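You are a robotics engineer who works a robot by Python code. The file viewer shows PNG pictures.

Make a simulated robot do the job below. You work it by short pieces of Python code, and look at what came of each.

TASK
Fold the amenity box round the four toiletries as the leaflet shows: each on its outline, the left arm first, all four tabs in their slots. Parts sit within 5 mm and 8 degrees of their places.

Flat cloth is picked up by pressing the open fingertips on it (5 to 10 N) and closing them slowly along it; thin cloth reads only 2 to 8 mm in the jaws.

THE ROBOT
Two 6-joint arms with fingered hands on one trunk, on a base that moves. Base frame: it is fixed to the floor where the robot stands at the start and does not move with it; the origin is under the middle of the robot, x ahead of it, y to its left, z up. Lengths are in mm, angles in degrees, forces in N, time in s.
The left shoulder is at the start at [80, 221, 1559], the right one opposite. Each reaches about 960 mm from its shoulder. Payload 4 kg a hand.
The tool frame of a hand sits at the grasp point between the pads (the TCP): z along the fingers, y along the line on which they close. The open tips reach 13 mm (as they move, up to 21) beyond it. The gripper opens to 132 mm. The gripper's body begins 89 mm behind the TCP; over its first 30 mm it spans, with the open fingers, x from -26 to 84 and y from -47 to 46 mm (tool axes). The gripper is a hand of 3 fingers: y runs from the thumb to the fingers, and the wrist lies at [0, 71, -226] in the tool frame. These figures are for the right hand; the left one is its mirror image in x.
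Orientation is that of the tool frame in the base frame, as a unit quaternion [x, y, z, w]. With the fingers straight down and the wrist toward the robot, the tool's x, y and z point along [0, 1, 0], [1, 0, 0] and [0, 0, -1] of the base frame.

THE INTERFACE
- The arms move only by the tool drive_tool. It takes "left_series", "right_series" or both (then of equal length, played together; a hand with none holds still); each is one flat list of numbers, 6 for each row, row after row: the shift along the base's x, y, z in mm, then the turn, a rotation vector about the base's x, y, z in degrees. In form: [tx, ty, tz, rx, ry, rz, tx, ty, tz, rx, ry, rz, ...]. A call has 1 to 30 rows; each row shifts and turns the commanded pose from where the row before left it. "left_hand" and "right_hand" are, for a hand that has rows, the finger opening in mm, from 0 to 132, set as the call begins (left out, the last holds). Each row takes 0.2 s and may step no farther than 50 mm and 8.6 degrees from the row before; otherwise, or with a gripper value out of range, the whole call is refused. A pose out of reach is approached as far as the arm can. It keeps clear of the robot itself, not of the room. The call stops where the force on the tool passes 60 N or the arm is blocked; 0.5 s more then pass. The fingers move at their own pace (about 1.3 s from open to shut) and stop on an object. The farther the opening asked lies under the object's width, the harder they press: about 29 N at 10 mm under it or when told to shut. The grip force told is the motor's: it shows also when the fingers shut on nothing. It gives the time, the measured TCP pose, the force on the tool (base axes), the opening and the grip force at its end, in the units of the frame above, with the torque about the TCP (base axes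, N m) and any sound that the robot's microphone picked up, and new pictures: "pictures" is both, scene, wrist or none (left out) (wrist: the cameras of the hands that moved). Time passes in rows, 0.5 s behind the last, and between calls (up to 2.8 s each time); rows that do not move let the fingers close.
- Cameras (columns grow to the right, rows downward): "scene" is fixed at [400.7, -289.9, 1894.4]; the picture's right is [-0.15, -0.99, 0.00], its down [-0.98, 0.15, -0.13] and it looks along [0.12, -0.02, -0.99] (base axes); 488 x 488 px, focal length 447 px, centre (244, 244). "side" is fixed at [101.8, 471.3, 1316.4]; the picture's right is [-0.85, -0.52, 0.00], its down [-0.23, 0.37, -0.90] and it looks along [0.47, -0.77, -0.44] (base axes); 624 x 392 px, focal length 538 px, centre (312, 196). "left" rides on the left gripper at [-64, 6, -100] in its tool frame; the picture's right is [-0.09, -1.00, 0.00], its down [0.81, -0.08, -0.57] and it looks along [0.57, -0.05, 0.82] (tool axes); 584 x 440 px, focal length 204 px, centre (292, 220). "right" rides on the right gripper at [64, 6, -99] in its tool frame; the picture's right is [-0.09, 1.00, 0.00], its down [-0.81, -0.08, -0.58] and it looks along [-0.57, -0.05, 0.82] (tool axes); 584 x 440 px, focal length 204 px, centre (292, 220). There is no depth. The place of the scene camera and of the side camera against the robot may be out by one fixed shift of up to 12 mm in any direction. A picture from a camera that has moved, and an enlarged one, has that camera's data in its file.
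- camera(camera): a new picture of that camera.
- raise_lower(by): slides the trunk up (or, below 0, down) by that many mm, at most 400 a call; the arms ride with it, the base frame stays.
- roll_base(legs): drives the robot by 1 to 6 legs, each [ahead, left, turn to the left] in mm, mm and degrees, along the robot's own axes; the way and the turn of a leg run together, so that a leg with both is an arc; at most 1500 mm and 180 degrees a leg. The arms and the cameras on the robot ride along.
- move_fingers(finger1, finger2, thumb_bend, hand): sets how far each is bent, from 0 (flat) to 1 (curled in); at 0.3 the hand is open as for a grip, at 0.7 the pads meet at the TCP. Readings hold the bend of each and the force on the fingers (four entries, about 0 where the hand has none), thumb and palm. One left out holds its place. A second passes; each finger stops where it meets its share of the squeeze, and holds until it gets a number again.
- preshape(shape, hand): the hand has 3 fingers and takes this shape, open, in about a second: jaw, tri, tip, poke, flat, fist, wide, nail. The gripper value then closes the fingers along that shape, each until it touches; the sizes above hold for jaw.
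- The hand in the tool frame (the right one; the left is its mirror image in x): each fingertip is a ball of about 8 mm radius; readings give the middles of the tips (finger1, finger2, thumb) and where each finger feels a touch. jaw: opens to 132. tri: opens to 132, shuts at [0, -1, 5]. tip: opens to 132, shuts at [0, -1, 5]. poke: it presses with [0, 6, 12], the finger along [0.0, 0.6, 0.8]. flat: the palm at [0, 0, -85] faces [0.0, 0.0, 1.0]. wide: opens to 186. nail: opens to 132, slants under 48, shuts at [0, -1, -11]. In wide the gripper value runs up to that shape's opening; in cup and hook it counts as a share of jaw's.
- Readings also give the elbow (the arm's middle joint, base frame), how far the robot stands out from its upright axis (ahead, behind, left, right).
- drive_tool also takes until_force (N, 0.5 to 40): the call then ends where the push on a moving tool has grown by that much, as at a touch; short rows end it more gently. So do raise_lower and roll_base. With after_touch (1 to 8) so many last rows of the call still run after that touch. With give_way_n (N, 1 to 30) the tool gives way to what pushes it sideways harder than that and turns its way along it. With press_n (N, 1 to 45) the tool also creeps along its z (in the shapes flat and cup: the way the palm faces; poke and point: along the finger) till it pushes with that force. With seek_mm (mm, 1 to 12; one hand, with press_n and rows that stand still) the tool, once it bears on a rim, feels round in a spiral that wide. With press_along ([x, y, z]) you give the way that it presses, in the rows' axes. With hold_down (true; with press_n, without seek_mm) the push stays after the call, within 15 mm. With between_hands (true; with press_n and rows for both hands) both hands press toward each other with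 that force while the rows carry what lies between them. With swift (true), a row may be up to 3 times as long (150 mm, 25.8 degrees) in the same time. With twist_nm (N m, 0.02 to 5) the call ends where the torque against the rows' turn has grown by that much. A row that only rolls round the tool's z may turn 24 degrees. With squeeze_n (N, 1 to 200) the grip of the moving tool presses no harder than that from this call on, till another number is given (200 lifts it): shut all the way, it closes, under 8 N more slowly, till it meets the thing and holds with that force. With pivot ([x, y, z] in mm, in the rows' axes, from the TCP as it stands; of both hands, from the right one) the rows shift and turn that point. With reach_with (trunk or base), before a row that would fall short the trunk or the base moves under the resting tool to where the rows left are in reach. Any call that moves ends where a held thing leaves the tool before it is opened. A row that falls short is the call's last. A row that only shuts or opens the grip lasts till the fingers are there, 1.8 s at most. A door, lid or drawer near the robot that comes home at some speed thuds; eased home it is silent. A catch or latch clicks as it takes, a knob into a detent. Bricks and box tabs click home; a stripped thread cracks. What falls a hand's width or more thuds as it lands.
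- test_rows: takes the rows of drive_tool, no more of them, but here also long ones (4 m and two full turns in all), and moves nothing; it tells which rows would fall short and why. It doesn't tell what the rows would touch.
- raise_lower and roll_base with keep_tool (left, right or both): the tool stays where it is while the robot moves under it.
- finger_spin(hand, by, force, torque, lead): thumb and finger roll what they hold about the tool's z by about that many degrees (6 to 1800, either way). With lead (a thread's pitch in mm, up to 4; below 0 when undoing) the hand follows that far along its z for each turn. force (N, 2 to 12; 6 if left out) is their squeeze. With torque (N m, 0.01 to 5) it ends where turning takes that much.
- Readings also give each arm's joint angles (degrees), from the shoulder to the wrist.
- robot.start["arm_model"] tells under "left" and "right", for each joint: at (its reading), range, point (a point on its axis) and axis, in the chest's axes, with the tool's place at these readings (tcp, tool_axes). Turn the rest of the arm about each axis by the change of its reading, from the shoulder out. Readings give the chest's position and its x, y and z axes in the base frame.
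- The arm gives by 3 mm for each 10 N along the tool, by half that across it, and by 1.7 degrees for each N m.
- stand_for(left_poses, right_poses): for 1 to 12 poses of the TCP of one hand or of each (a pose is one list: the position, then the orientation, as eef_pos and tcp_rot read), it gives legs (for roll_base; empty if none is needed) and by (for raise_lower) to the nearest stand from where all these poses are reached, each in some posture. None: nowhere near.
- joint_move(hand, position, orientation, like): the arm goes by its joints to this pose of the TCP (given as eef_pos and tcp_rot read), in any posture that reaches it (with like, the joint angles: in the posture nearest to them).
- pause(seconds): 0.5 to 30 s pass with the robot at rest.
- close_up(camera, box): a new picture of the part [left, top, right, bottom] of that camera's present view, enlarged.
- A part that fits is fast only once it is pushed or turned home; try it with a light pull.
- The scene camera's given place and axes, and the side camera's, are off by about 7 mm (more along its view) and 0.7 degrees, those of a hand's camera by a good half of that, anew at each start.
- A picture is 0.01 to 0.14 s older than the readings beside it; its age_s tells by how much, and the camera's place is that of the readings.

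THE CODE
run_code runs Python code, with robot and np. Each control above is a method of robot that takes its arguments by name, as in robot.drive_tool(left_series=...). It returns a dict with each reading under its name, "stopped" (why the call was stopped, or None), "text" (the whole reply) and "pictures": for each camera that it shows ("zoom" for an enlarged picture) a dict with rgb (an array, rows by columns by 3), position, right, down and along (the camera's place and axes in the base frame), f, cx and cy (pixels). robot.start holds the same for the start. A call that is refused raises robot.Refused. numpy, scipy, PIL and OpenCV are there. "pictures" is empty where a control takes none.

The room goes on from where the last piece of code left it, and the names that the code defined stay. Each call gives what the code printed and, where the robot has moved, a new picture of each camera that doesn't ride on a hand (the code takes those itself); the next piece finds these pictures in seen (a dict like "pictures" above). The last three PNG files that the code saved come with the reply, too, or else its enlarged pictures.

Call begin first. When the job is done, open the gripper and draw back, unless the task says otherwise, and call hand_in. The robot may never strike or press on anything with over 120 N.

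Request:
begin()

```text
The code runs in /workdir/runs/start0.
clock: 0.0
left_eef_pos: [601.7, -8.0, 987.1]
left_tcp_rot: [0.707, 0.707, 0.001, -0.001]
left_force: [0.9, 0.4, -0.2]
left_ft_torque: [-0.01, 0.01, -0.02]
left_finger_gap: 131.9
left_grasp_force: 0.1
left_shape: jaw
left_bend: [0.3, 0.3, 0.3]
left_finger forces: [0.1, 0.0, 0.1, 0.0, 0.0, 0.1]
left_fingertips: [[-11.8, 73.4, 4.6], [11.8, 73.8, 4.8], [-0.2, -75.2, 3.5]]
left_joint angles: [-21.0, 54.2, 0.0, 15.0, 13.9, -106.6, 20.5]
left_elbow: [384.0, 104.8, 1371.4]
right_eef_pos: [227.2, -620.1, 940.7]
right_tcp_rot: [0.707, 0.707, 0.0, -0.002]
right_force: [0.4, 0.5, 0.1]
right_ft_torque: [-0.02, 0.03, -0.05]
right_finger_gap: 132.0
right_grasp_force: 0.1
right_shape: jaw
right_bend: [0.3, 0.3, 0.3]
right_finger forces: [0.0, 0.0, 0.0, 0.0, 0.0, 0.0]
right_fingertips: [[11.8, 74.5, 5.0], [-12.4, 74.2, 4.5], [-0.4, -74.7, 3.4]]
right_joint angles: [61.6, 11.1, 0.0, 80.2, -36.6, -108.8, -68.3]
right_elbow: [132.6, -315.5, 1201.2]
trunk travel left (down, up): [-812.0, 28.0]
robot x, y, heading: [-1.9, 3.6, 0.0]
stands out: [736.0, 290.0, 311.0, 671.0]
chest position: [3.8, -1.1, 1559.5]
chest axes: [[1.0, 0.0, -0.0025], [0.0, 1.0, 0.0016], [0.0025, -0.0016, 1.0]]
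at 0 s; pictures: scene, side
```

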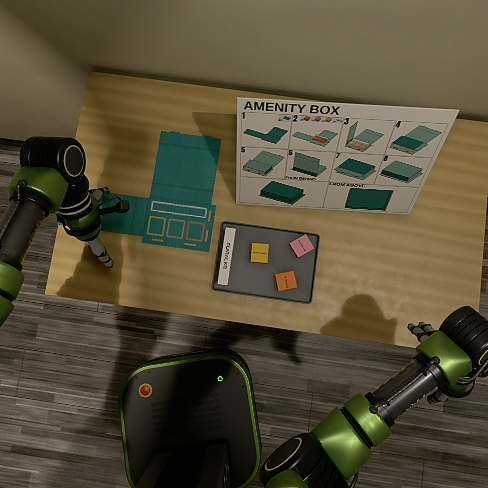

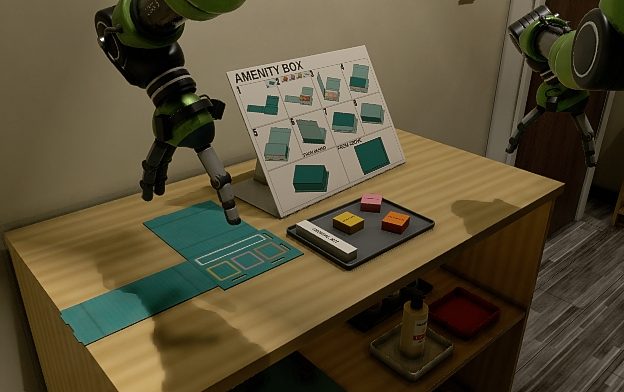

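```python
import numpy as np, cv2
from PIL import Image
print(robot.start.keys())
print(robot.start["arm_model"])
def sv(p,name,scale=1):
    im=Image.fromarray(p['rgb'])
    if scale!=1: im=im.resize((int(im.width*scale),int(im.height*scale)),Image.LANCZOS)
    im.save(name)
def cu(cam,box,name=None):
    r=robot.close_up(camera=cam,box=box)
    p=r['pictures']['zoom']
    if name: sv(p,name)
    return p
p1=cu('scene',[230,90,465,220],'a.png')
p2=cu('side',[220,40,420,220],'b.png')
p3=cu('scene',[90,120,230,260],'c.png')
print(p1['rgb'].shape,{k:v for k,v in p1.items() if k!='rgb'})
```

```text
dict_keys(['stopped', 'text', 'clock', 'left_eef_pos', 'left_tcp_rot', 'left_force', 'left_ft_torque', 'left_finger_gap', 'left_grasp_force', 'left_shape', 'left_bend', 'left_finger forces', 'left_fingertips', 'left_joint angles', 'left_elbow', 'right_eef_pos', 'right_tcp_rot', 'right_force', 'right_ft_torque', 'right_finger_gap', 'right_grasp_force', 'right_shape', 'right_bend', 'right_finger forces', 'right_fingertips', 'right_joint angles', 'right_elbow', 'trunk travel left (down, up)', 'robot x, y, heading', 'stands out', 'chest position', 'chest axes', 'pictures', 'arm_model'])
{'left': {'at': [-21.03, 54.15, 0.0, 14.99, 13.92, -106.64, 20.47], 'range': [[-107.0, 107.0], [-66.0, 124.0], [0.0, 0.0], [2.0, 147.0], [-164.0, 164.0], [-115.0, 115.0], [-172.0, 172.0]], 'point': [[75.8, 223.5, 103.6], [76.0, 223.3, 0.0], [161.3, 190.5, -65.6], [381.0, 106.0, -187.9], [464.0, 74.0, -262.1], [667.1, -4.1, -344.3], [622.3, -4.2, -398.1]], 'axis': [[-0.0025, 0.0016, 1.0], [-0.3588, -0.9334, 0.0006], [0.0, 0.0, 0.0], [-0.3588, -0.9334, 0.0006], [-0.8731, 0.3359, 0.3533], [-0.2689, -0.9364, 0.2256], [0.6396, 0.0015, 0.7687]], 'slides': [False, False, False, False, False, False, False],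 'tcp': [597.3, -4.6, -570.2], 'tool_axes': [[0.0001, 1.0, -0.0021], [1.0, -0.0001, 0.0041], [0.0041, -0.0021, -1.0]]}, 'right': {'at': [61.65, 11.09, 0.0, 80.24, -36.63, -108.78, -68.32], 'range': [[-107.0, 107.0], [-66.0, 124.0], [0.0, 0.0], [2.0, 147.0], [-164.0, 164.0], [-115.0, 115.0], [-172.0, 172.0]], 'point': [[75.8, -218.2, 104.3], [76.0, -218.4, 0.7], [86.6, -237.6, -109.7], [128.9, -315.2, -359.7], [181.4, -412.3, -394.9], [291.8, -616.9, -388.9], [247.0, -617.0, -442.7]], 'axis': [[0.0025, -0.0016, -1.0], [-0.88, -0.4749, -0.0015], [0.0, 0.0, 0.0], [-0.88, -0.4749, -0.0015], [0.4747, -0.8798, 0.0257], [-0.7143, -0.368, 0.5952], [-0.6396, -0.0017, -0.7687]], 'slides': [False, False, False, False, False, False, False], 'tcp': [222.0, -617.4, -614.8], 'tool_axes': [[0.0001, 1.0, -0.0022], [1.0, -0.0001, 0.0041], [0.0041, -0.0022, -1.0]]}}
(488, 488, 3) {'position': array([ 400.7, -289.9, 1894.4]), 'right': array([-0.1533, -0.9882,  0.    ]), 'down': array([-0.9803,  0.1521, -0.1259]), 'along': array([ 0.1244, -0.0193, -0.992 ]), 'f': 928.6, 'cx': 29.1, 'cy': 428.8, 'age_s': 0.097}
at 0 s; pictures: a.png, b.png, c.png
```

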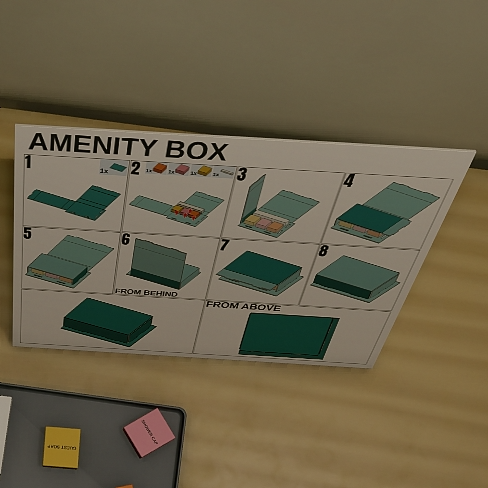

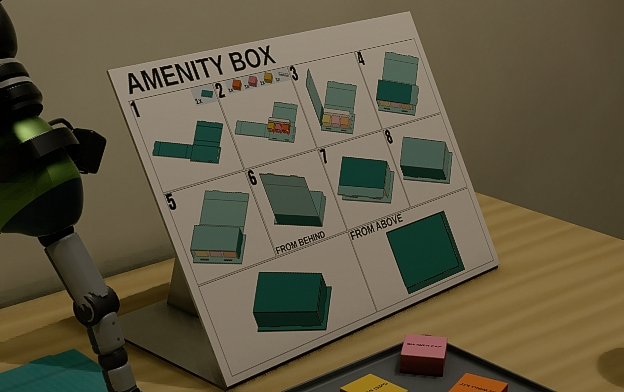

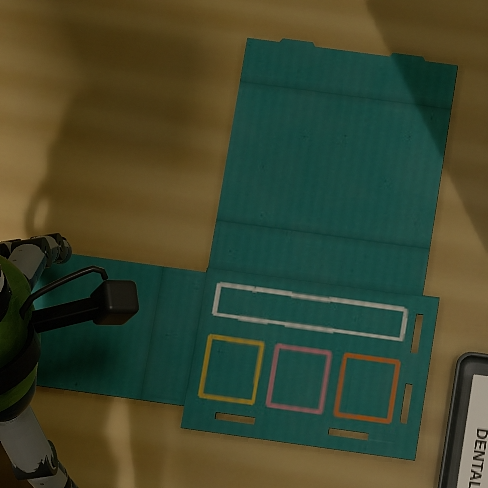

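```python
def enh(p,name,scale=2,g=1.5):
    a=np.clip(p['rgb'].astype(float)*g,0,255).astype(np.uint8)
    im=Image.fromarray(a).resize((int(a.shape[1]*scale),int(a.shape[0]*scale)),Image.LANCZOS); im.save(name)
enh(cu('scene',[235,108,345,190]),'a.png')
enh(cu('scene',[335,108,445,190]),'b.png')
enh(cu('scene',[245,165,410,220]),'c.png')
```

```text
at 0 s; pictures: a.png, b.png, c.png
```

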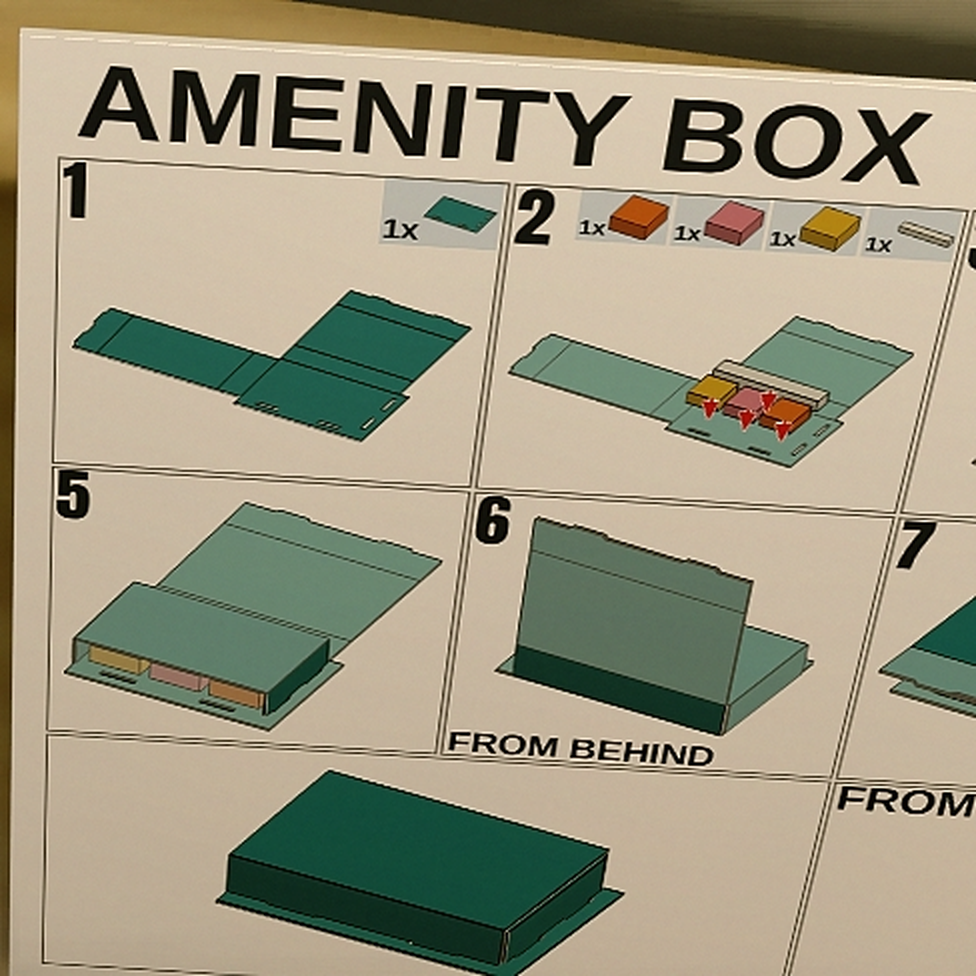

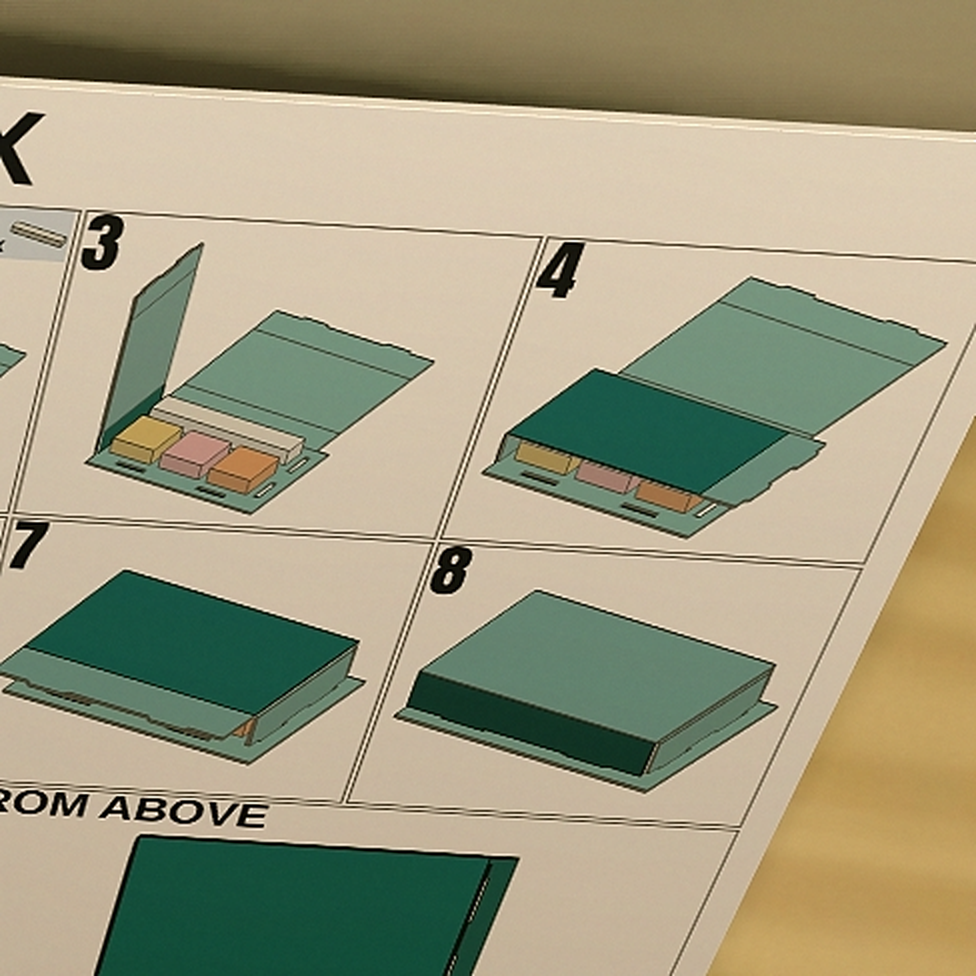

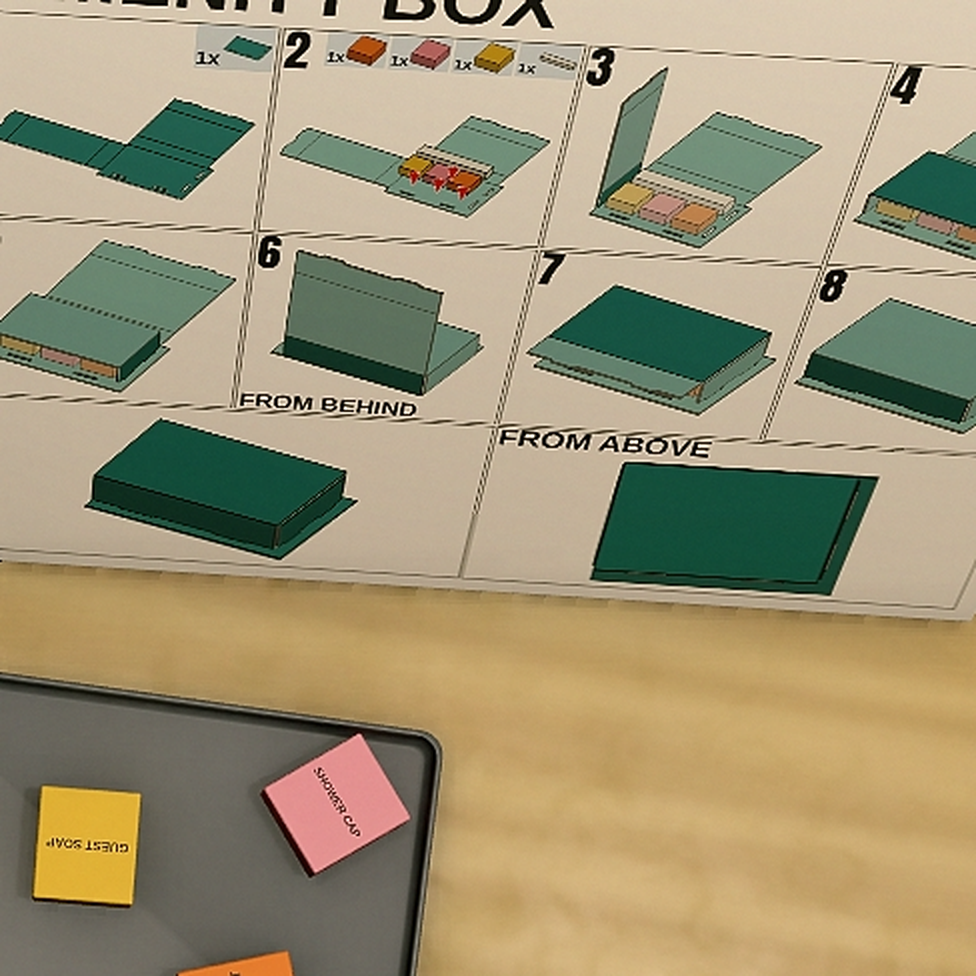

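```python
S0=cu('side',[50,180,320,350]); enh(S0,'a.png',2,1.6)
S1=cu('side',[270,170,450,283]); enh(S1,'b.png',2,1.4)
S2=cu('scene',[205,205,325,325]); enh(S2,'c.png',2,1.4)
```

```text
at 0 s; pictures: a.png, b.png, c.png
```

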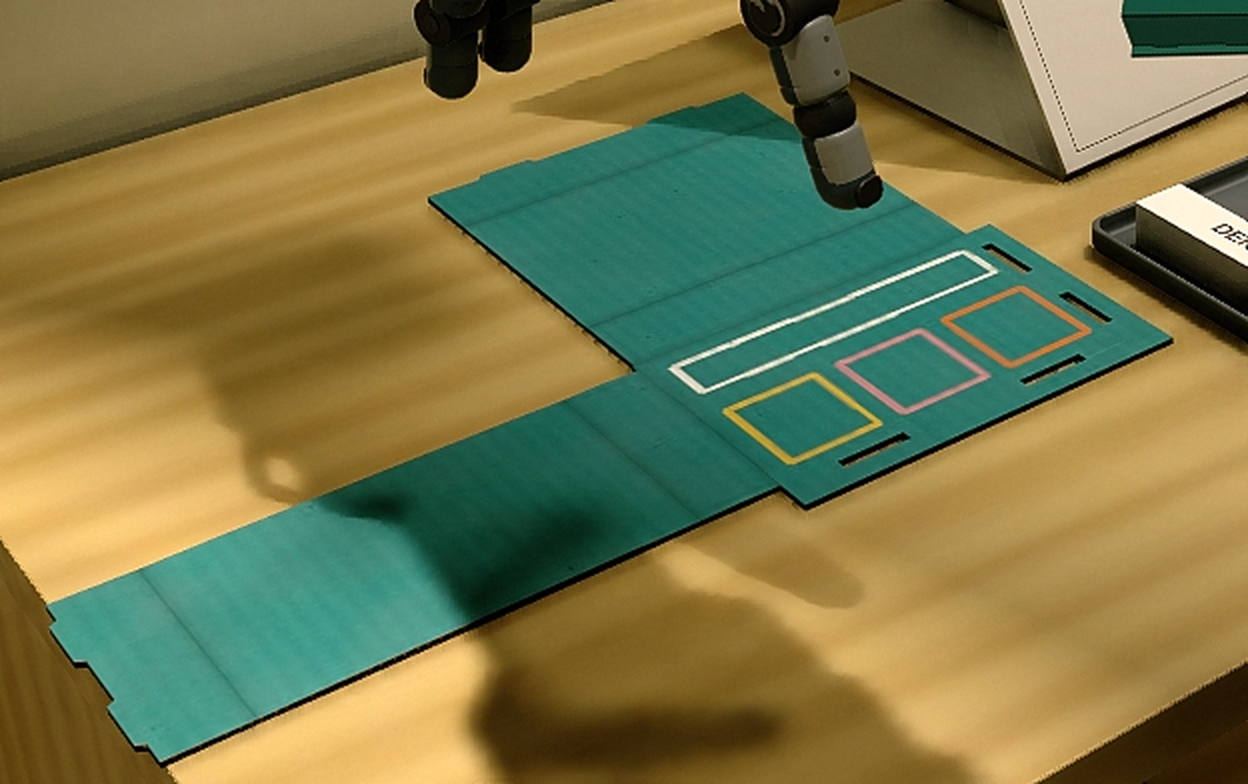

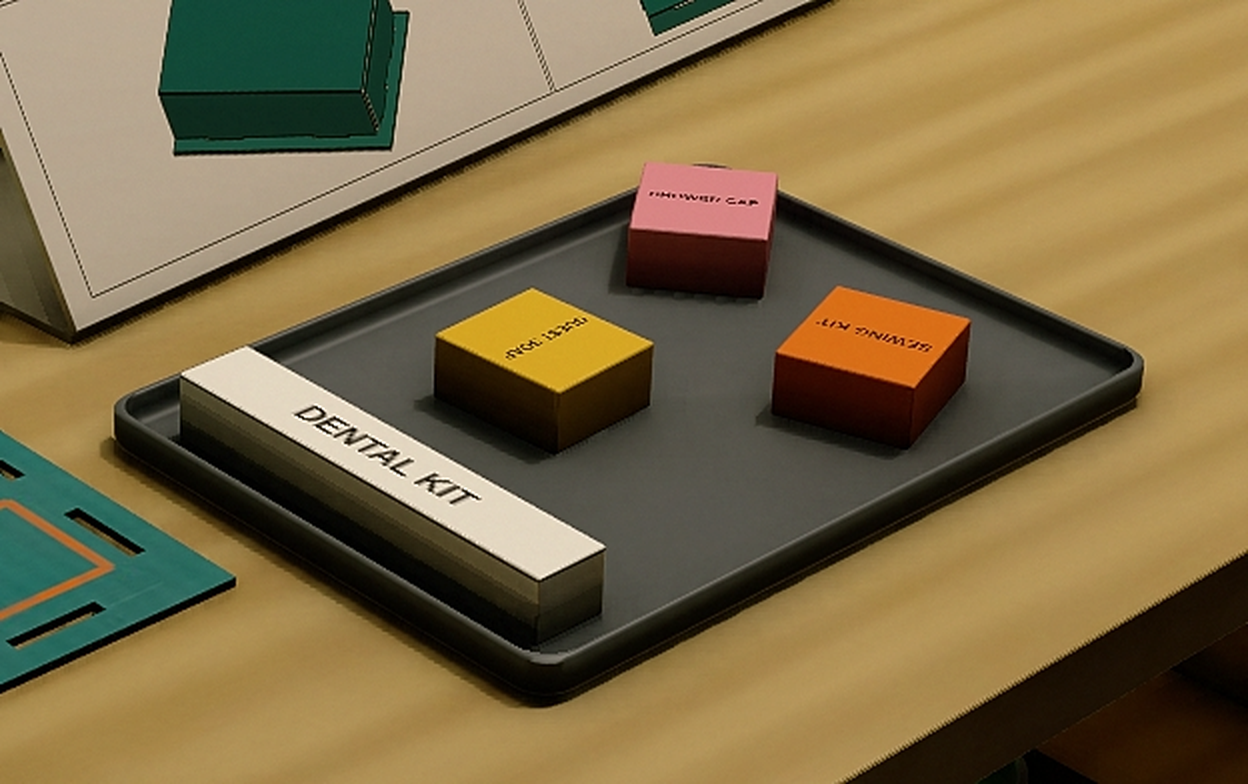

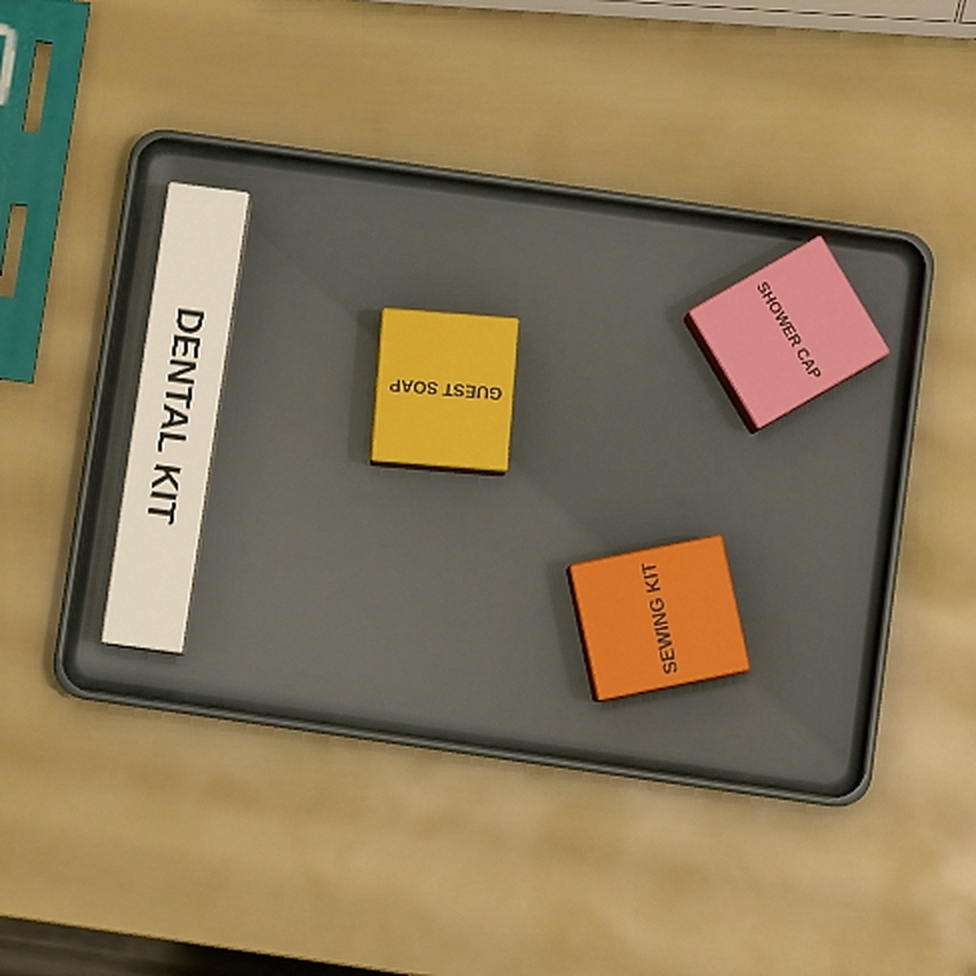

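```python
from scipy.spatial.transform import Rotation as Rot
def ray(p,u,v):
    d=np.array(p['along'])+np.array(p['right'])*(u-p['cx'])/p['f']+np.array(p['down'])*(v-p['cy'])/p['f']
    return np.array(p['position'],float),d/np.linalg.norm(d)
def onz(p,u,v,z):
    o,d=ray(p,u,v); return o+d*(z-o[2])/d[2]
def proj(p,X):
    X=np.array(X,float)-np.array(p['position']); z=X@np.array(p['along'])
    return np.array([p['cx']+p['f']*(X@np.array(p['right']))/z,p['cy']+p['f']*(X@np.array(p['down']))/z]).T
def tri(obs):
    A=np.zeros((3,3));b=np.zeros(3);rs=[]
    for p,u,v in obs:
        o,d=ray(p,u,v);M=np.eye(3)-np.outer(d,d);A+=M;b+=M@o;rs.append((o,M))
    X=np.linalg.solve(A,b)
    return X,[round(float(np.linalg.norm(M@(X-o))),1) for o,M in rs]
np.set_printoptions(precision=1,suppress=True)
C0=p3
for n,a,b in [('base NL',(181,428),(806,504)),('base NR',(415,460),(1172,340)),('base FR',(439,297),(988,225)),('far L',(247,39),(429,199)),('far R',(458,66),(742,94)),('inner',(206,271),(635,371))]:
    print(n,tri([(C0,*a),(S0,b[0]/2,b[1]/2)]))
for n,a,b in [('dent near L',(102,642),(540,580)),('dent near R',(183,653),(606,548)),('dent far L',(169,183),(181,372)),('dent far R',(250,192),(248,346))]:
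    print(n,tri([(S2,a[0]/2,a[1]/2),(S1,b[0]/2,b[1]/2)]))
r=robot.camera(camera='left'); L0=r['pictures']['left']; enh(L0,'a.png',2,1.3)
r=robot.camera(camera='right'); R0=r['pictures']['right']; enh(R0,'b.png',2,1.3)
print({k:v for k,v in L0.items() if k!='rgb'})
```

```text
base NL (array([583.7, -60.7, 807.7]), [6.4, 6.4])
base NR (array([ 536.2, -220.7,  804.7]), [5.8, 5.8])
base FR (array([ 648.6, -254.4,  806.2]), [5.6, 5.6])
far L (array([ 858.1, -143.6,  809.5]), [6.1, 6.1])
far R (array([ 815.4, -292.4,  807.5]), [6.0, 6.0])
inner (array([692.8, -92.2, 807.8]), [6.3, 6.3])
dent near L (array([ 454.5, -231.5,  826.2]), [5.3, 5.3])
dent near R (array([ 447.8, -254.4,  825.6]), [5.5, 5.5])
dent far L (array([ 585.5, -270.8,  828.2]), [5.3, 5.3])
dent far R (array([ 579.2, -294.4,  827.2]), [5.0, 5.0])
{'position': array([ 606.7,  -71.4, 1086.5]), 'right': array([-1. , -0.1,  0. ]), 'down': array([-0.1,  0.8,  0.6]), 'along': array([-0.1,  0.6, -0.8]), 'f': 204.0, 'cx': 292.0, 'cy': 220.0, 'age_s': 0.028}
at 0 s; pictures: a.png, b.png
```

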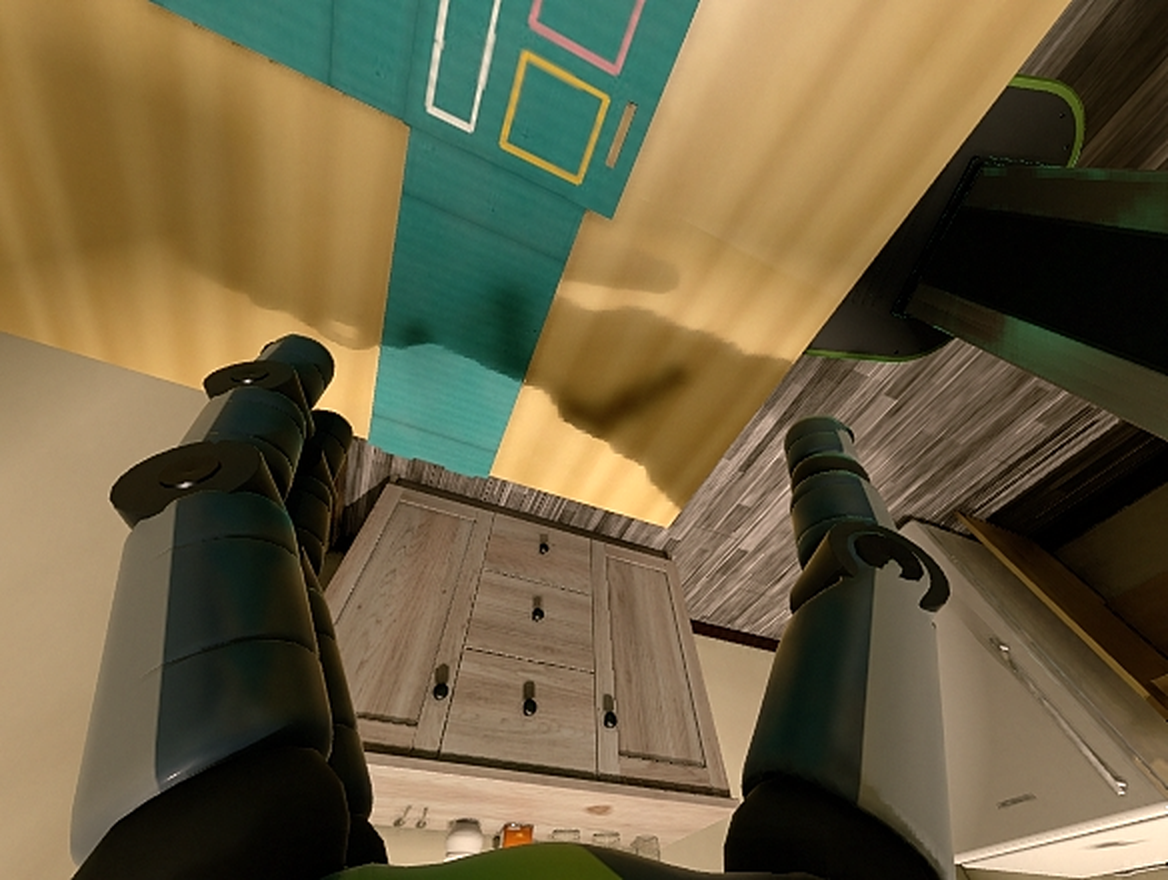

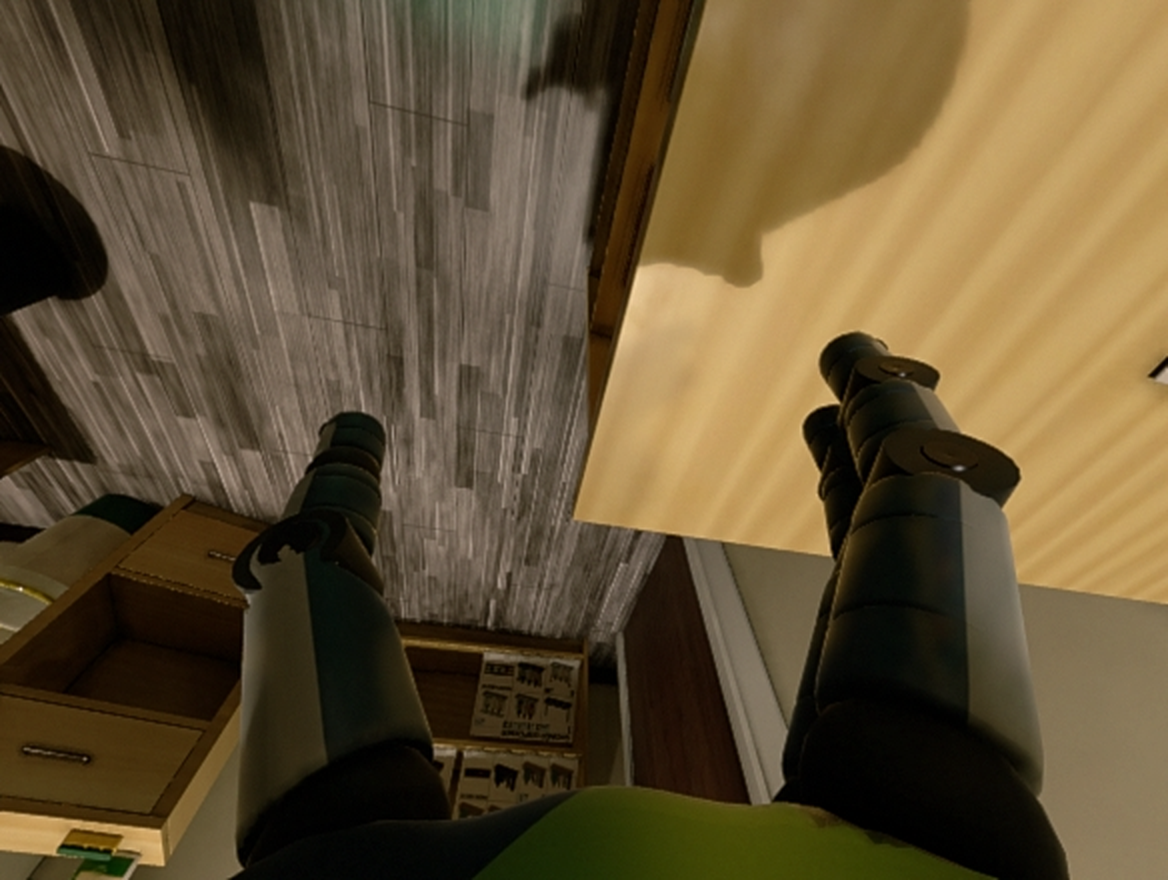

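```python
ST=dict(robot.start)
def upd(r):
    global ST
    for k,v in r.items():
        if k not in('pictures',): ST[k]=v
    return r
def pos(h): return np.array(ST[h+'_eef_pos'],float)
def rot(h): return Rot.from_quat(ST[h+'_tcp_rot'])
def tips(h): return pos(h)+rot(h).apply(np.array(ST[h+'_fingertips']))
AM=robot.start['arm_model']
def fk(h,q,chest=None,axes=None,full=False):
    m=AM[h]; R=np.eye(3); t=np.zeros(3); pts=[];axs=[]
    for i in range(7):
        a=np.array(m['axis'][i]); p=np.array(m['point'][i])
        pts.append(R@p+t); axs.append(R@a)
        if np.linalg.norm(a)<.5: continue
        Ri=Rot.from_rotvec(a/np.linalg.norm(a)*np.radians(q[i]-m['at'][i])).as_matrix()
        t=R@(p-Ri@p)+t; R=R@Ri
    P=R@np.array(m['tcp'])+t; T=R@np.array(m['tool_axes']).T
    c=np.array(ST['chest position']) if chest is None else np.array(chest); A=np.array(ST['chest axes']).T if axes is None else axes
    if full: return c+A@P, A@T, [c+A@p for p in pts],[A@a for a in axs]
    return c+A@P, A@T
print(fk('left',ST['left_joint angles']),pos('left'))
print(robot.start['text'])
import inspect
print([a for a in dir(robot) if not a.startswith('_')])
r=robot.test_rows(left_series=[0,0,100,0,0,0]); print(r)
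```

```text
(array([600.5,  -4.6, 988.3]), array([[-0.,  1.,  0.],
       [ 1.,  0., -0.],
       [-0.,  0., -1.]])) [601.7  -8.  987.1]
clock: 0.0
left_eef_pos: [601.7, -8.0, 987.1]
left_tcp_rot: [0.707, 0.707, 0.001, -0.001]
left_force: [0.9, 0.4, -0.2]
left_ft_torque: [-0.01, 0.01, -0.02]
left_finger_gap: 131.9
left_grasp_force: 0.1
left_shape: jaw
left_bend: [0.3, 0.3, 0.3]
left_finger forces: [0.1, 0.0, 0.1, 0.0, 0.0, 0.1]
left_fingertips: [[-11.8, 73.4, 4.6], [11.8, 73.8, 4.8], [-0.2, -75.2, 3.5]]
left_joint angles: [-21.0, 54.2, 0.0, 15.0, 13.9, -106.6, 20.5]
left_elbow: [384.0, 104.8, 1371.4]
right_eef_pos: [227.2, -620.1, 940.7]
right_tcp_rot: [0.707, 0.707, 0.0, -0.002]
right_force: [0.4, 0.5, 0.1]
right_ft_torque: [-0.02, 0.03, -0.05]
right_finger_gap: 132.0
right_grasp_force: 0.1
right_shape: jaw
right_bend: [0.3, 0.3, 0.3]
right_finger forces: [0.0, 0.0, 0.0, 0.0, 0.0, 0.0]
right_fingertips: [[11.8, 74.5, 5.0], [-12.4, 74.2, 4.5], [-0.4, -74.7, 3.4]]
right_joint angles: [61.6, 11.1, 0.0, 80.2, -36.6, -108.8, -68.3]
right_elbow: [132.6, -315.5, 1201.2]
trunk travel left (down, up): [-812.0, 28.0]
robot x, y, heading: [-1.9, 3.6, 0.0]
stands out: [736.0, 290.0, 311.0, 671.0]
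chest position: [3.8, -1.1, 1559.5]
chest axes: [[1.0, 0.0, -0.0025], [0.0, 1.0, 0.0016], [0.0025, -0.0016, 1.0]]
['Refused', 'start']
{'stopped': None, 'text': 'left hand would fall short: row 1 (row 1: joint 5 at its end (1 is at the shoulder); short by 81.0 mm and 0.0 degrees; no clear posture reaches the last pose from here; it does with the base 318.0 mm ahead and 318.0 to the left; with reach_with the robot looks for a place from which the rows are in reach)\nleft fingertips at the last pose, as now bent (base frame): [[674.0, -18.0, 1083.0], [674.0, 6.0, 1083.0], [525.0, -6.0, 1084.0]]', 'left hand would fall short': 'row 1 (row 1: joint 5 at its end (1 is at the shoulder); short by 81.0 mm and 0.0 degrees; no clear posture reaches the last pose from here; it does with the base 318.0 mm ahead and 318.0 to the left; with reach_with the robot looks for a place from which the rows are in reach)', 'left fingertips at the last pose, as now bent (base frame)': [[674.0, -18.0, 1083.0], [674.0, 6.0, 1083.0], [525.0, -6.0, 1084.0]], 'pictures': {}}
at 0 s; pictures: scene, side
```

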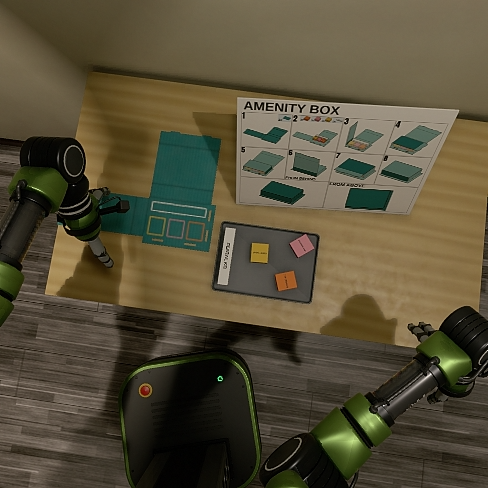

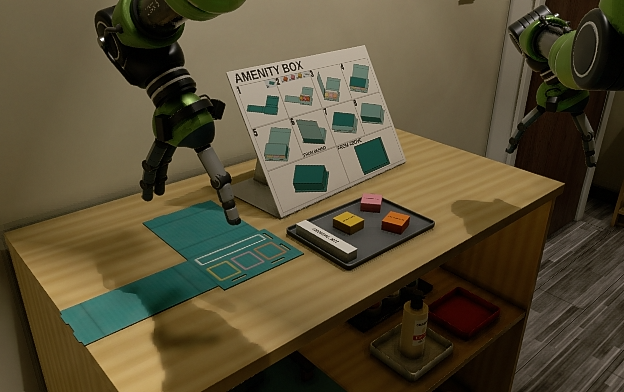

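```python
from scipy.optimize import least_squares
IDX=[0,1,3,4,5,6]
def ik(h,P,R,q0,chest=None,axes=None):
    m=AM[h]; lo=np.array([m['range'][i][0] for i in IDX]);hi=np.array([m['range'][i][1] for i in IDX])
    Rm=R.as_matrix()
    def f(x):
        q=np.zeros(7);q[IDX]=x
        p,T=fk(h,q,chest,axes)
        return np.r_[p-P,Rot.from_matrix(T@Rm.T).as_rotvec()*300]
    x0=np.clip(np.array(q0,float)[IDX],lo+.01,hi-.01)
    s=least_squares(f,x0,bounds=(lo,hi),max_nfev=60)
    q=np.zeros(7);q[IDX]=s.x
    return q,np.linalg.norm(s.fun)
def aik(h,P,R,chest=None,axes=None):
    # all solutions, semi-analytic
    m=AM[h]; c=np.array(ST['chest position']) if chest is None else np.array(chest); A=np.array(ST['chest axes']).T if axes is None else axes
    T0=np.array(m['tool_axes']).T; w0=np.array(m['point'][5]); wt=T0.T@(w0-np.array(m['tcp']))
    Rm=A.T@R.as_matrix(); W=A.T@(P-c)+Rm@wt
    sh=np.array(m['point'][1]); el=np.array(m['point'][3])
    l1=np.linalg.norm(el-sh); l2=np.linalg.norm(w0-el)
    def az(v): return np.degrees(np.arctan2(v[1],v[0]))
    def dep(v): return np.degrees(np.arctan2(-v[2],np.hypot(v[0],v[1])))
    d=W-sh; D=np.linalg.norm(d)
    if D>l1+l2-0.5: return []
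    sg=np.sign(m['axis'][0][2]); q=np.array(m['at'],float)
    q[0]+=sg*(az(d)-az(w0-sh))
    a1=np.degrees(np.arccos((l1*l1+D*D-l2*l2)/(2*l1*D))); a2=np.degrees(np.arccos((l2*l2+D*D-l1*l1)/(2*l2*D)))
    up=dep(d)+a1; fo=dep(d)-a2
    q[1]+=-(up-dep(el-sh)); q[3]+=(up-fo)-(dep(el-sh)-dep(w0-el))
    def Rj(i,ang):
        a=np.array(m['axis'][i]);return Rot.from_rotvec(a/np.linalg.norm(a)*np.radians(ang)).as_matrix()
    R3=Rj(0,q[0]-m['at'][0])@Rj(1,q[1]-m['at'][1])@Rj(3,q[3]-m['at'][3])
    Rw=R3.T@Rm@T0.T   # = R4(dq4) R5(dq5) R6(dq6)
    # zero config
    R0=Rj(4,-m['at'][4])@Rj(5,-m['at'][5])@Rj(6,-m['at'][6])
    a4=np.array(m['axis'][4]);a4/=np.linalg.norm(a4); a5=Rj(4,-m['at'][4])@np.array(m['axis'][5]); a5-=a4*(a4@a5); a5/=np.linalg.norm(a5)
    a6=Rj(4,-m['at'][4])@Rj(5,-m['at'][5])@np.array(m['axis'][6]); s6=np.sign(a6@a4)
    Bm=np.c_[a4,a5,np.cross(a4,a5)]
    e=Rot.from_matrix(Bm.T@Rw@R0.T@Bm).as_euler('XYX',degrees=True)
    out=[]
    for e_ in (e,[e[0]+180,-e[1],e[2]+180]):
        qq=q.copy(); qq[4]=(e_[0]+180)%360-180; qq[5]=e_[1]; qq[6]=(s6*e_[2]+180)%360-180
        mar=min(min(qq[i]-m['range'][i][0],m['range'][i][1]-qq[i]) for i in IDX)
        out.append((qq,mar))
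    return out
for h in('left','right'): print(aik(h,pos(h),rot(h)),ST[h+'_joint angles'])
RD=Rot.from_matrix(np.array([[0,1,0],[1,0,0],[0,0,-1.]]).T)
def Rz(a): return Rot.from_euler('z',a,degrees=True)
for cz in (1559,1450,1350):
  print('chest',cz)
  for h,P in (('right',[520,-380,820]),('right',[580,-150,820]),('left',[580,-150,820]),('left',[700,120,820]),('left',[830,-220,820])):
    s=''
    for yaw in range(0,360,30):
        o=aik(h,np.array(P,float),Rz(yaw-16)*RD,chest=[0,0,cz])
        s+=' %4s'%('-' if not o else int(max(x[1] for x in o)))
    print(h,P,s)
```

```text
[] [-21.0, 54.2, 0.0, 15.0, 13.9, -106.6, 20.5]
[(array([ 61.4,  11.9,   0. ,  78.7, 143.4, 108.6, 112.2]), np.float64(6.443993655307494)), (array([  61.4,   11.9,    0. ,   78.7,  -36.6, -108.6,  -67.8]), np.float64(6.443993655307494))] [61.6, 11.1, 0.0, 80.2, -36.6, -108.8, -68.3]
chest 1559
right [520, -380, 820]     -    -    -   39   51   41    0   52   48   34    -    -
right [580, -150, 820]     -    -    -    -    -   40   39    6   46   33    -    -
left [580, -150, 820]     -    -    -    -    -    -    -    -    -    -    -    -
left [700, 120, 820]     -    -    -    -    -    -    -    -    -    -    -    -
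left [830, -220, 820]     -    -    -    -    -    -    -    -    -    -    -    -
chest 1450
right [520, -380, 820]    -5   -1    8   23   41   28   -1   38   36   19    5   -3
right [580, -150, 820]     2    1    4   13   27   45   26    1   41   37   21    8
left [580, -150, 820]     -    -    -    -   36    8   26   29    -    -    -    -
left [700, 120, 820]     -    -    -    -    -   34    3   31   20    -    -    -
left [830, -220, 820]     -    -    -    -    -    -    -    -    -    -    -    -
chest 1350
right [520, -380, 820]   -23  -17   -5   11   28   22   -3   30   23    6   -9  -20
right [580, -150, 820]   -17  -19  -13   -1   14   31   19    0   33   24    7   -7
left [580, -150, 820]     -    -   22   33   40    4   18   42   28    -    -    -
left [700, 120, 820]     -    -    -   24   35   37    0   22   42   28    -    -
left [830, -220, 820]     -    -    -    -    -    -    -    -    -    -    -    -
at 0 s; pictures: none, as the robot has not moved
```

```python
sc=seen['scene']
a=onz(sc,47,294,805);b=onz(sc,418,348,805);c=onz(sc,91,72,805)
print(a,b,c, np.degrees(np.arctan2(*(a-b)[[1,0]])),np.degrees(np.arctan2(*(c-a)[[1,0]])))
n=np.array([(a-b)[1],-(a-b)[0],0]);n/=np.linalg.norm(n);print(n,a@n)
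for z in (200,300,400): print(z,onz(sc,190,354,z),onz(sc,135,368,z),onz(sc,240,360,z))
print(onz(sc,237,204,805),onz(sc,410,214,805))
sd=seen['side']
print(tri([(sc,237,98),(sd,227,71)]),tri([(sc,459,110),(sd,366,45)]),tri([(sc,237,204),(sd,280,219)]))
enh(cu('side',[30,270,200,377]),'a.png',2,1.5)
```

```text
[489.8 179.  805. ] [ 226.6 -682.9  805. ] [1040.2   10.6  805. ] 73.01513523744256 -17.011044556742725
[ 1.  -0.3  0. ] 416.1932370134436
200 [238.  -62.3 200. ] [219.1 145.3 200. ] [ 188.2 -242.   200. ]
300 [247.6 -75.7 300. ] [229.8 119.6 300. ] [ 200.7 -244.8  300. ]
400 [257.2 -89.1 400. ] [240.5  93.9 400. ] [ 213.3 -247.6  400. ]
[ 638.9 -309.3  805. ] [ 548.3 -728.9  805. ]
(array([ 786.5, -334.6, 1077.9]), [2.3, 2.3]) (array([ 697.6, -755.5, 1071.6]), [0.1, 0.1]) (array([ 645.2, -305.9,  804.6]), [6.9, 6.9])
at 0 s; pictures: a.png
```

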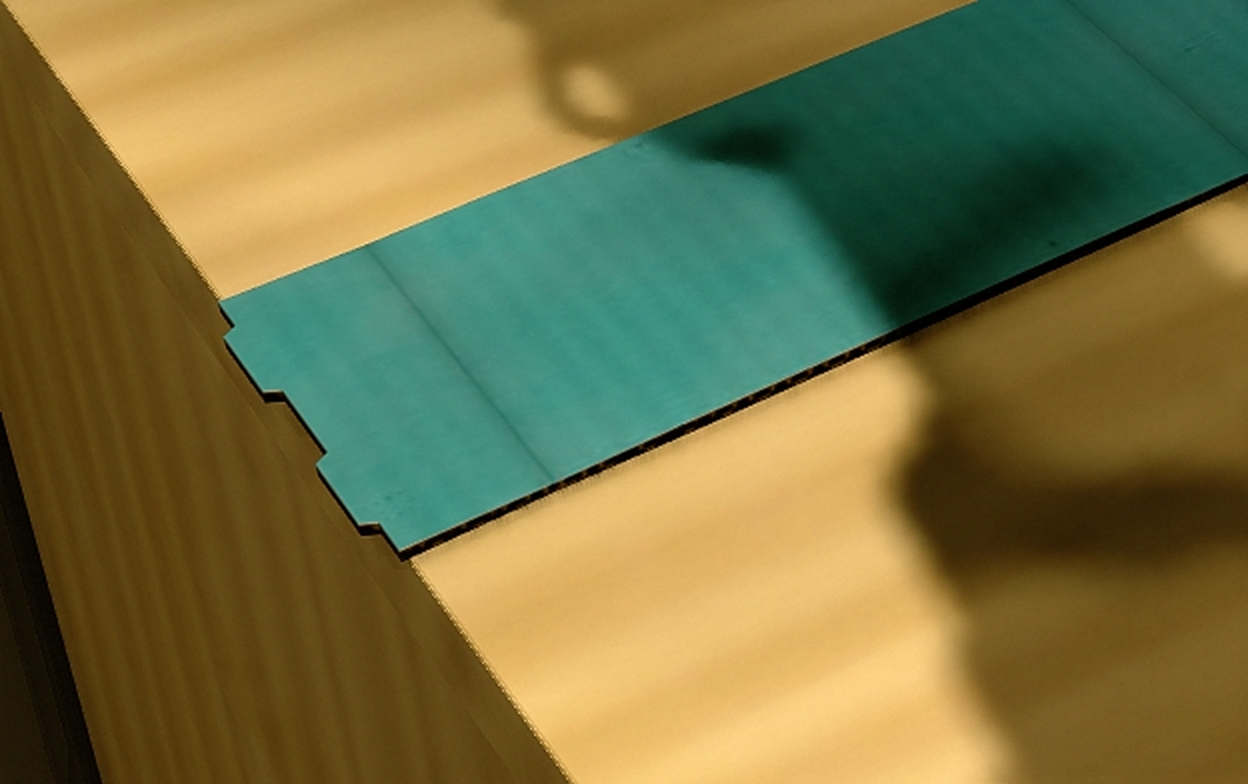

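```python
CMD={h:(pos(h),rot(h)) for h in('left','right')}
def sync(h=None):
    for k in ([h] if h else ['left','right']): CMD[k]=(pos(k),rot(k))
def mkrows(P0,R0,way,step=40,astep=7,n=None):
    rows=[];P,R=P0,R0
    for P1,R1 in way:
        P1=np.array(P1,float) if P1 is not None else P; R1=R if R1 is None else R1
        dv=(R1*R.inv()).as_rotvec(degrees=True); d=P1-P
        k=n or max(1,int(np.ceil(max(np.linalg.norm(d)/step,np.linalg.norm(dv)/astep))))
        rows+=[list(d/k)+list(dv/k)]*k; P,R=P1,R1
    return rows,P,R
def flat(rows): return [float(x) for r in rows for x in r]
def show(h):
    print(h,'pos',pos(h),'F',ST[h+'_force'],'gap',ST[h+'_finger_gap'],'gf',ST[h+'_grasp_force'],'q',ST[h+'_joint angles'])
def chk(h,way,P0=None,R0=None):
    P0=CMD[h][0] if P0 is None else P0; R0=CMD[h][1] if R0 is None else R0
    rows,_,_=mkrows(P0,R0,way,n=1)
    r=robot.test_rows(**{h+'_series':flat(rows)})
    return r['text'].split('\n')[0]
def go(h,way,grip=None,step=40,astep=7,hold=0,quiet=False,**kw):
    rows,P,R=mkrows(*CMD[h],way,step,astep); rows+=[[0]*6]*hold
    r=None
    for i in range(0,len(rows),30):
        a={h+'_series':flat(rows[i:i+30])}
        if grip is not None: a[h+'_hand']=grip
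        r=upd(robot.drive_tool(**a,**kw))
        if r['stopped']: break
    extra=[l for l in r['text'].split('\n') if any(w in l for w in('sound','short','click','heard','thud','stopp'))]
    if extra: print(extra)
    if r['stopped'] or 'press_n' in kw or 'give_way_n' in kw or np.linalg.norm(pos(h)-P)>8:
        sync(h)
        if r['stopped']: print('STOPPED',r['stopped'])
    else: CMD[h]=(P,R)
    if not quiet: show(h)
    return r
print(chk('left',[([450,150,987],None),([420,300,987],Rz(60)*RD),([420,300,1000],Rz(110)*RD)]))
print(chk('right',[([280,-560,960],Rz(-60)*RD),([300,-500,1000],Rz(-110)*RD)]))
```

```text
left hand would fall short: row 1, 2, 3 (row 1: joint 5 at its end (1 is at the shoulder); short by 205.0 mm and 0.0 degrees; another posture of the arm reaches the last pose; with reach_with the robot looks for a place from which the rows are in reach)
right hand would fall short: row 1, 2 (row 1: joint 5 at its end (1 is at the shoulder); short by 69.0 mm and 50.0 degrees; no clear posture reaches the last pose from here; it does with the base -200.0 mm ahead and 0.0 to the left; it does with the tool turned by [-14.0, -6.0, 0.0] degrees about the base axes; with reach_with the robot looks for a place from which the rows are in reach)
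at 0 s; pictures: scene, side
```

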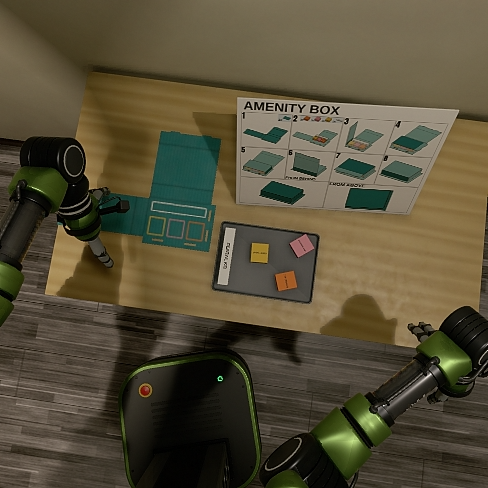

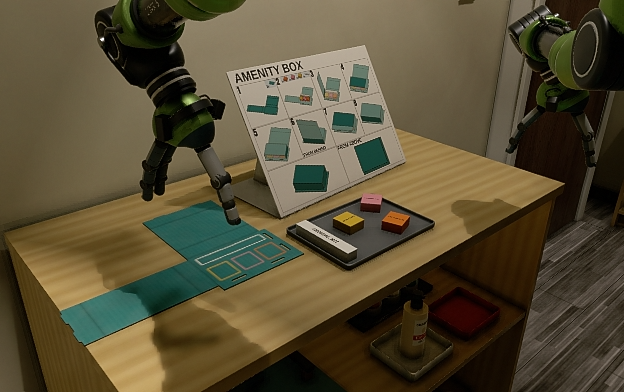

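```python
def marg(h,q):
    m=AM[h]; v=[min(q[i]-m['range'][i][0],m['range'][i][1]-q[i]) for i in IDX]; return min(v),IDX[int(np.argmin(v))]
def track(h,way,P0=None,R0=None,q0=None,chest=None,axes=None,verbose=False):
    P0=CMD[h][0] if P0 is None else P0; R0=CMD[h][1] if R0 is None else R0
    q=np.array(ST[h+'_joint angles'] if q0 is None else q0,float)
    rows,_,_=mkrows(P0,R0,way,step=25,astep=5); P,R=np.array(P0,float),R0; worst=(999,None,None)
    for k,r in enumerate(rows):
        P=P+np.array(r[:3]); R=Rot.from_rotvec(r[3:],degrees=True)*R
        o=aik(h,P,R,chest,axes)
        if not o:
            if verbose: print(k,'out of reach')
            worst=min(worst,(-1,'reach',k),key=lambda x:x[0]); continue
        c=[]
        for qq,_ in o:
            qq=qq.copy()
            for i in(4,6): qq[i]+=360*np.round((q[i]-qq[i])/360)
            c.append(qq)
        q=min(c,key=lambda x:np.abs(x-q).sum()); mg=marg(h,q)
        if mg[0]<worst[0]: worst=(round(float(mg[0]),1),mg[1],k)
        if verbose: print(k,P,q)
    return worst,q
for way in ([([570,60,987],Rz(40)*RD),([520,200,1000],Rz(100)*RD)],[([590,20,987],Rz(60)*RD),([520,200,1000],Rz(100)*RD)],[([590,20,987],Rz(-60)*RD),([520,200,1000],Rz(-100)*RD)]):
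    print(track('left',way),chk('left',way))
for way in ([([227,-620,940],Rz(-100)*RD),([300,-500,1000],Rz(-110)*RD)],[([227,-620,940],Rz(100)*RD),([300,-500,1000],Rz(110)*RD)]):
    print(track('right',way),chk('right',way))
```

```text
((-0.3, 5, 4), array([  6.3,   7.7,   0. ,  94.1,  40.2, -96.6, 100.4])) left hand would fall short: row 1 (row 1: joint 5 at its end (1 is at the shoulder); short by 47.0 mm and 24.0 degrees; another posture of the arm reaches the last pose; with reach_with the robot looks for a place from which the rows are in reach)
((-1, 'reach', 0), array([  6.3,   7.7,   0. ,  94.1,  40.2, -96.6, 100.4])) every row is in reach
((-1.2, 5, 14), array([ -12.1,    8.8,    0. ,   92.7,  -40.7, -100.1,  -95.8])) left hand would fall short: row 2 (row 2: joint 5 at its end (1 is at the shoulder); short by 192.0 mm and 39.0 degrees; another posture of the arm reaches the last pose; with reach_with the robot looks for a place from which the rows are in reach)
((-12.8, 5, 13), array([  60.6,    2.9,    0. ,   99.9,   36.7, -125.2,   65.1])) right hand would fall short: row 1, 2 (row 1: joint 5 at its end (1 is at the shoulder); short by 2.0 mm and 85.0 degrees; no clear posture reaches the last pose from here; it does with the base -200.0 mm ahead and 0.0 to the left; it does with the tool turned by [-14.0, -6.0, 0.0] degrees about the base axes; with reach_with the robot looks for a place from which the rows are in reach)
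((7.0, 6, 20), array([  47.6,  -13.6,    0. ,  116.6,  -15.6,  -65.9, -155.9])) every row is in reach
at 0 s; pictures: scene, side
```

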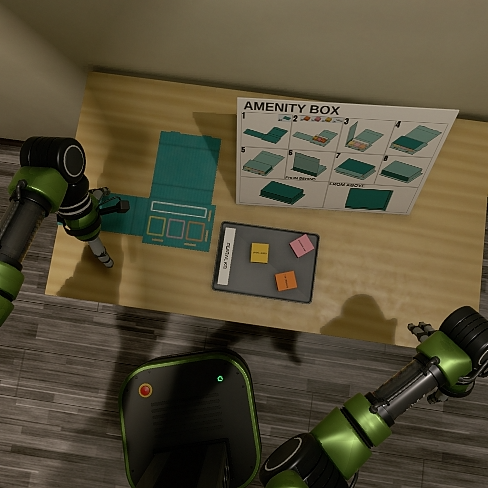

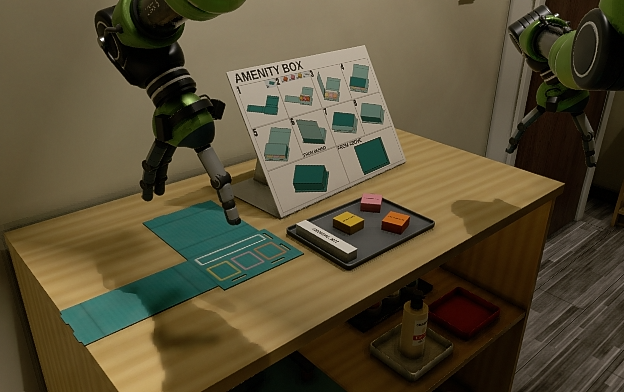

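```python
go('left',[([590,20,987],Rz(60)*RD),([480,260,1000],Rz(100)*RD)])
C1=cu('scene',[125,165,235,275]); enh(C1,'a.png',2,1.6)
C2=cu('scene',[55,165,165,275]); enh(C2,'b.png',2,1.6)
C3=cu('scene',[135,115,245,225]); enh(C3,'c.png',2,1.6)
```

```text
left pos [ 476.5  263.2 1002.1] F [-0.2, 0.3, 0.4] gap 131.9 gf 0.1 q [16.2, 2.7, 0.0, 100.7, 41.0, -103.9, 93.6]
at 5 s; pictures: scene, side, a.png, b.png, c.png
```

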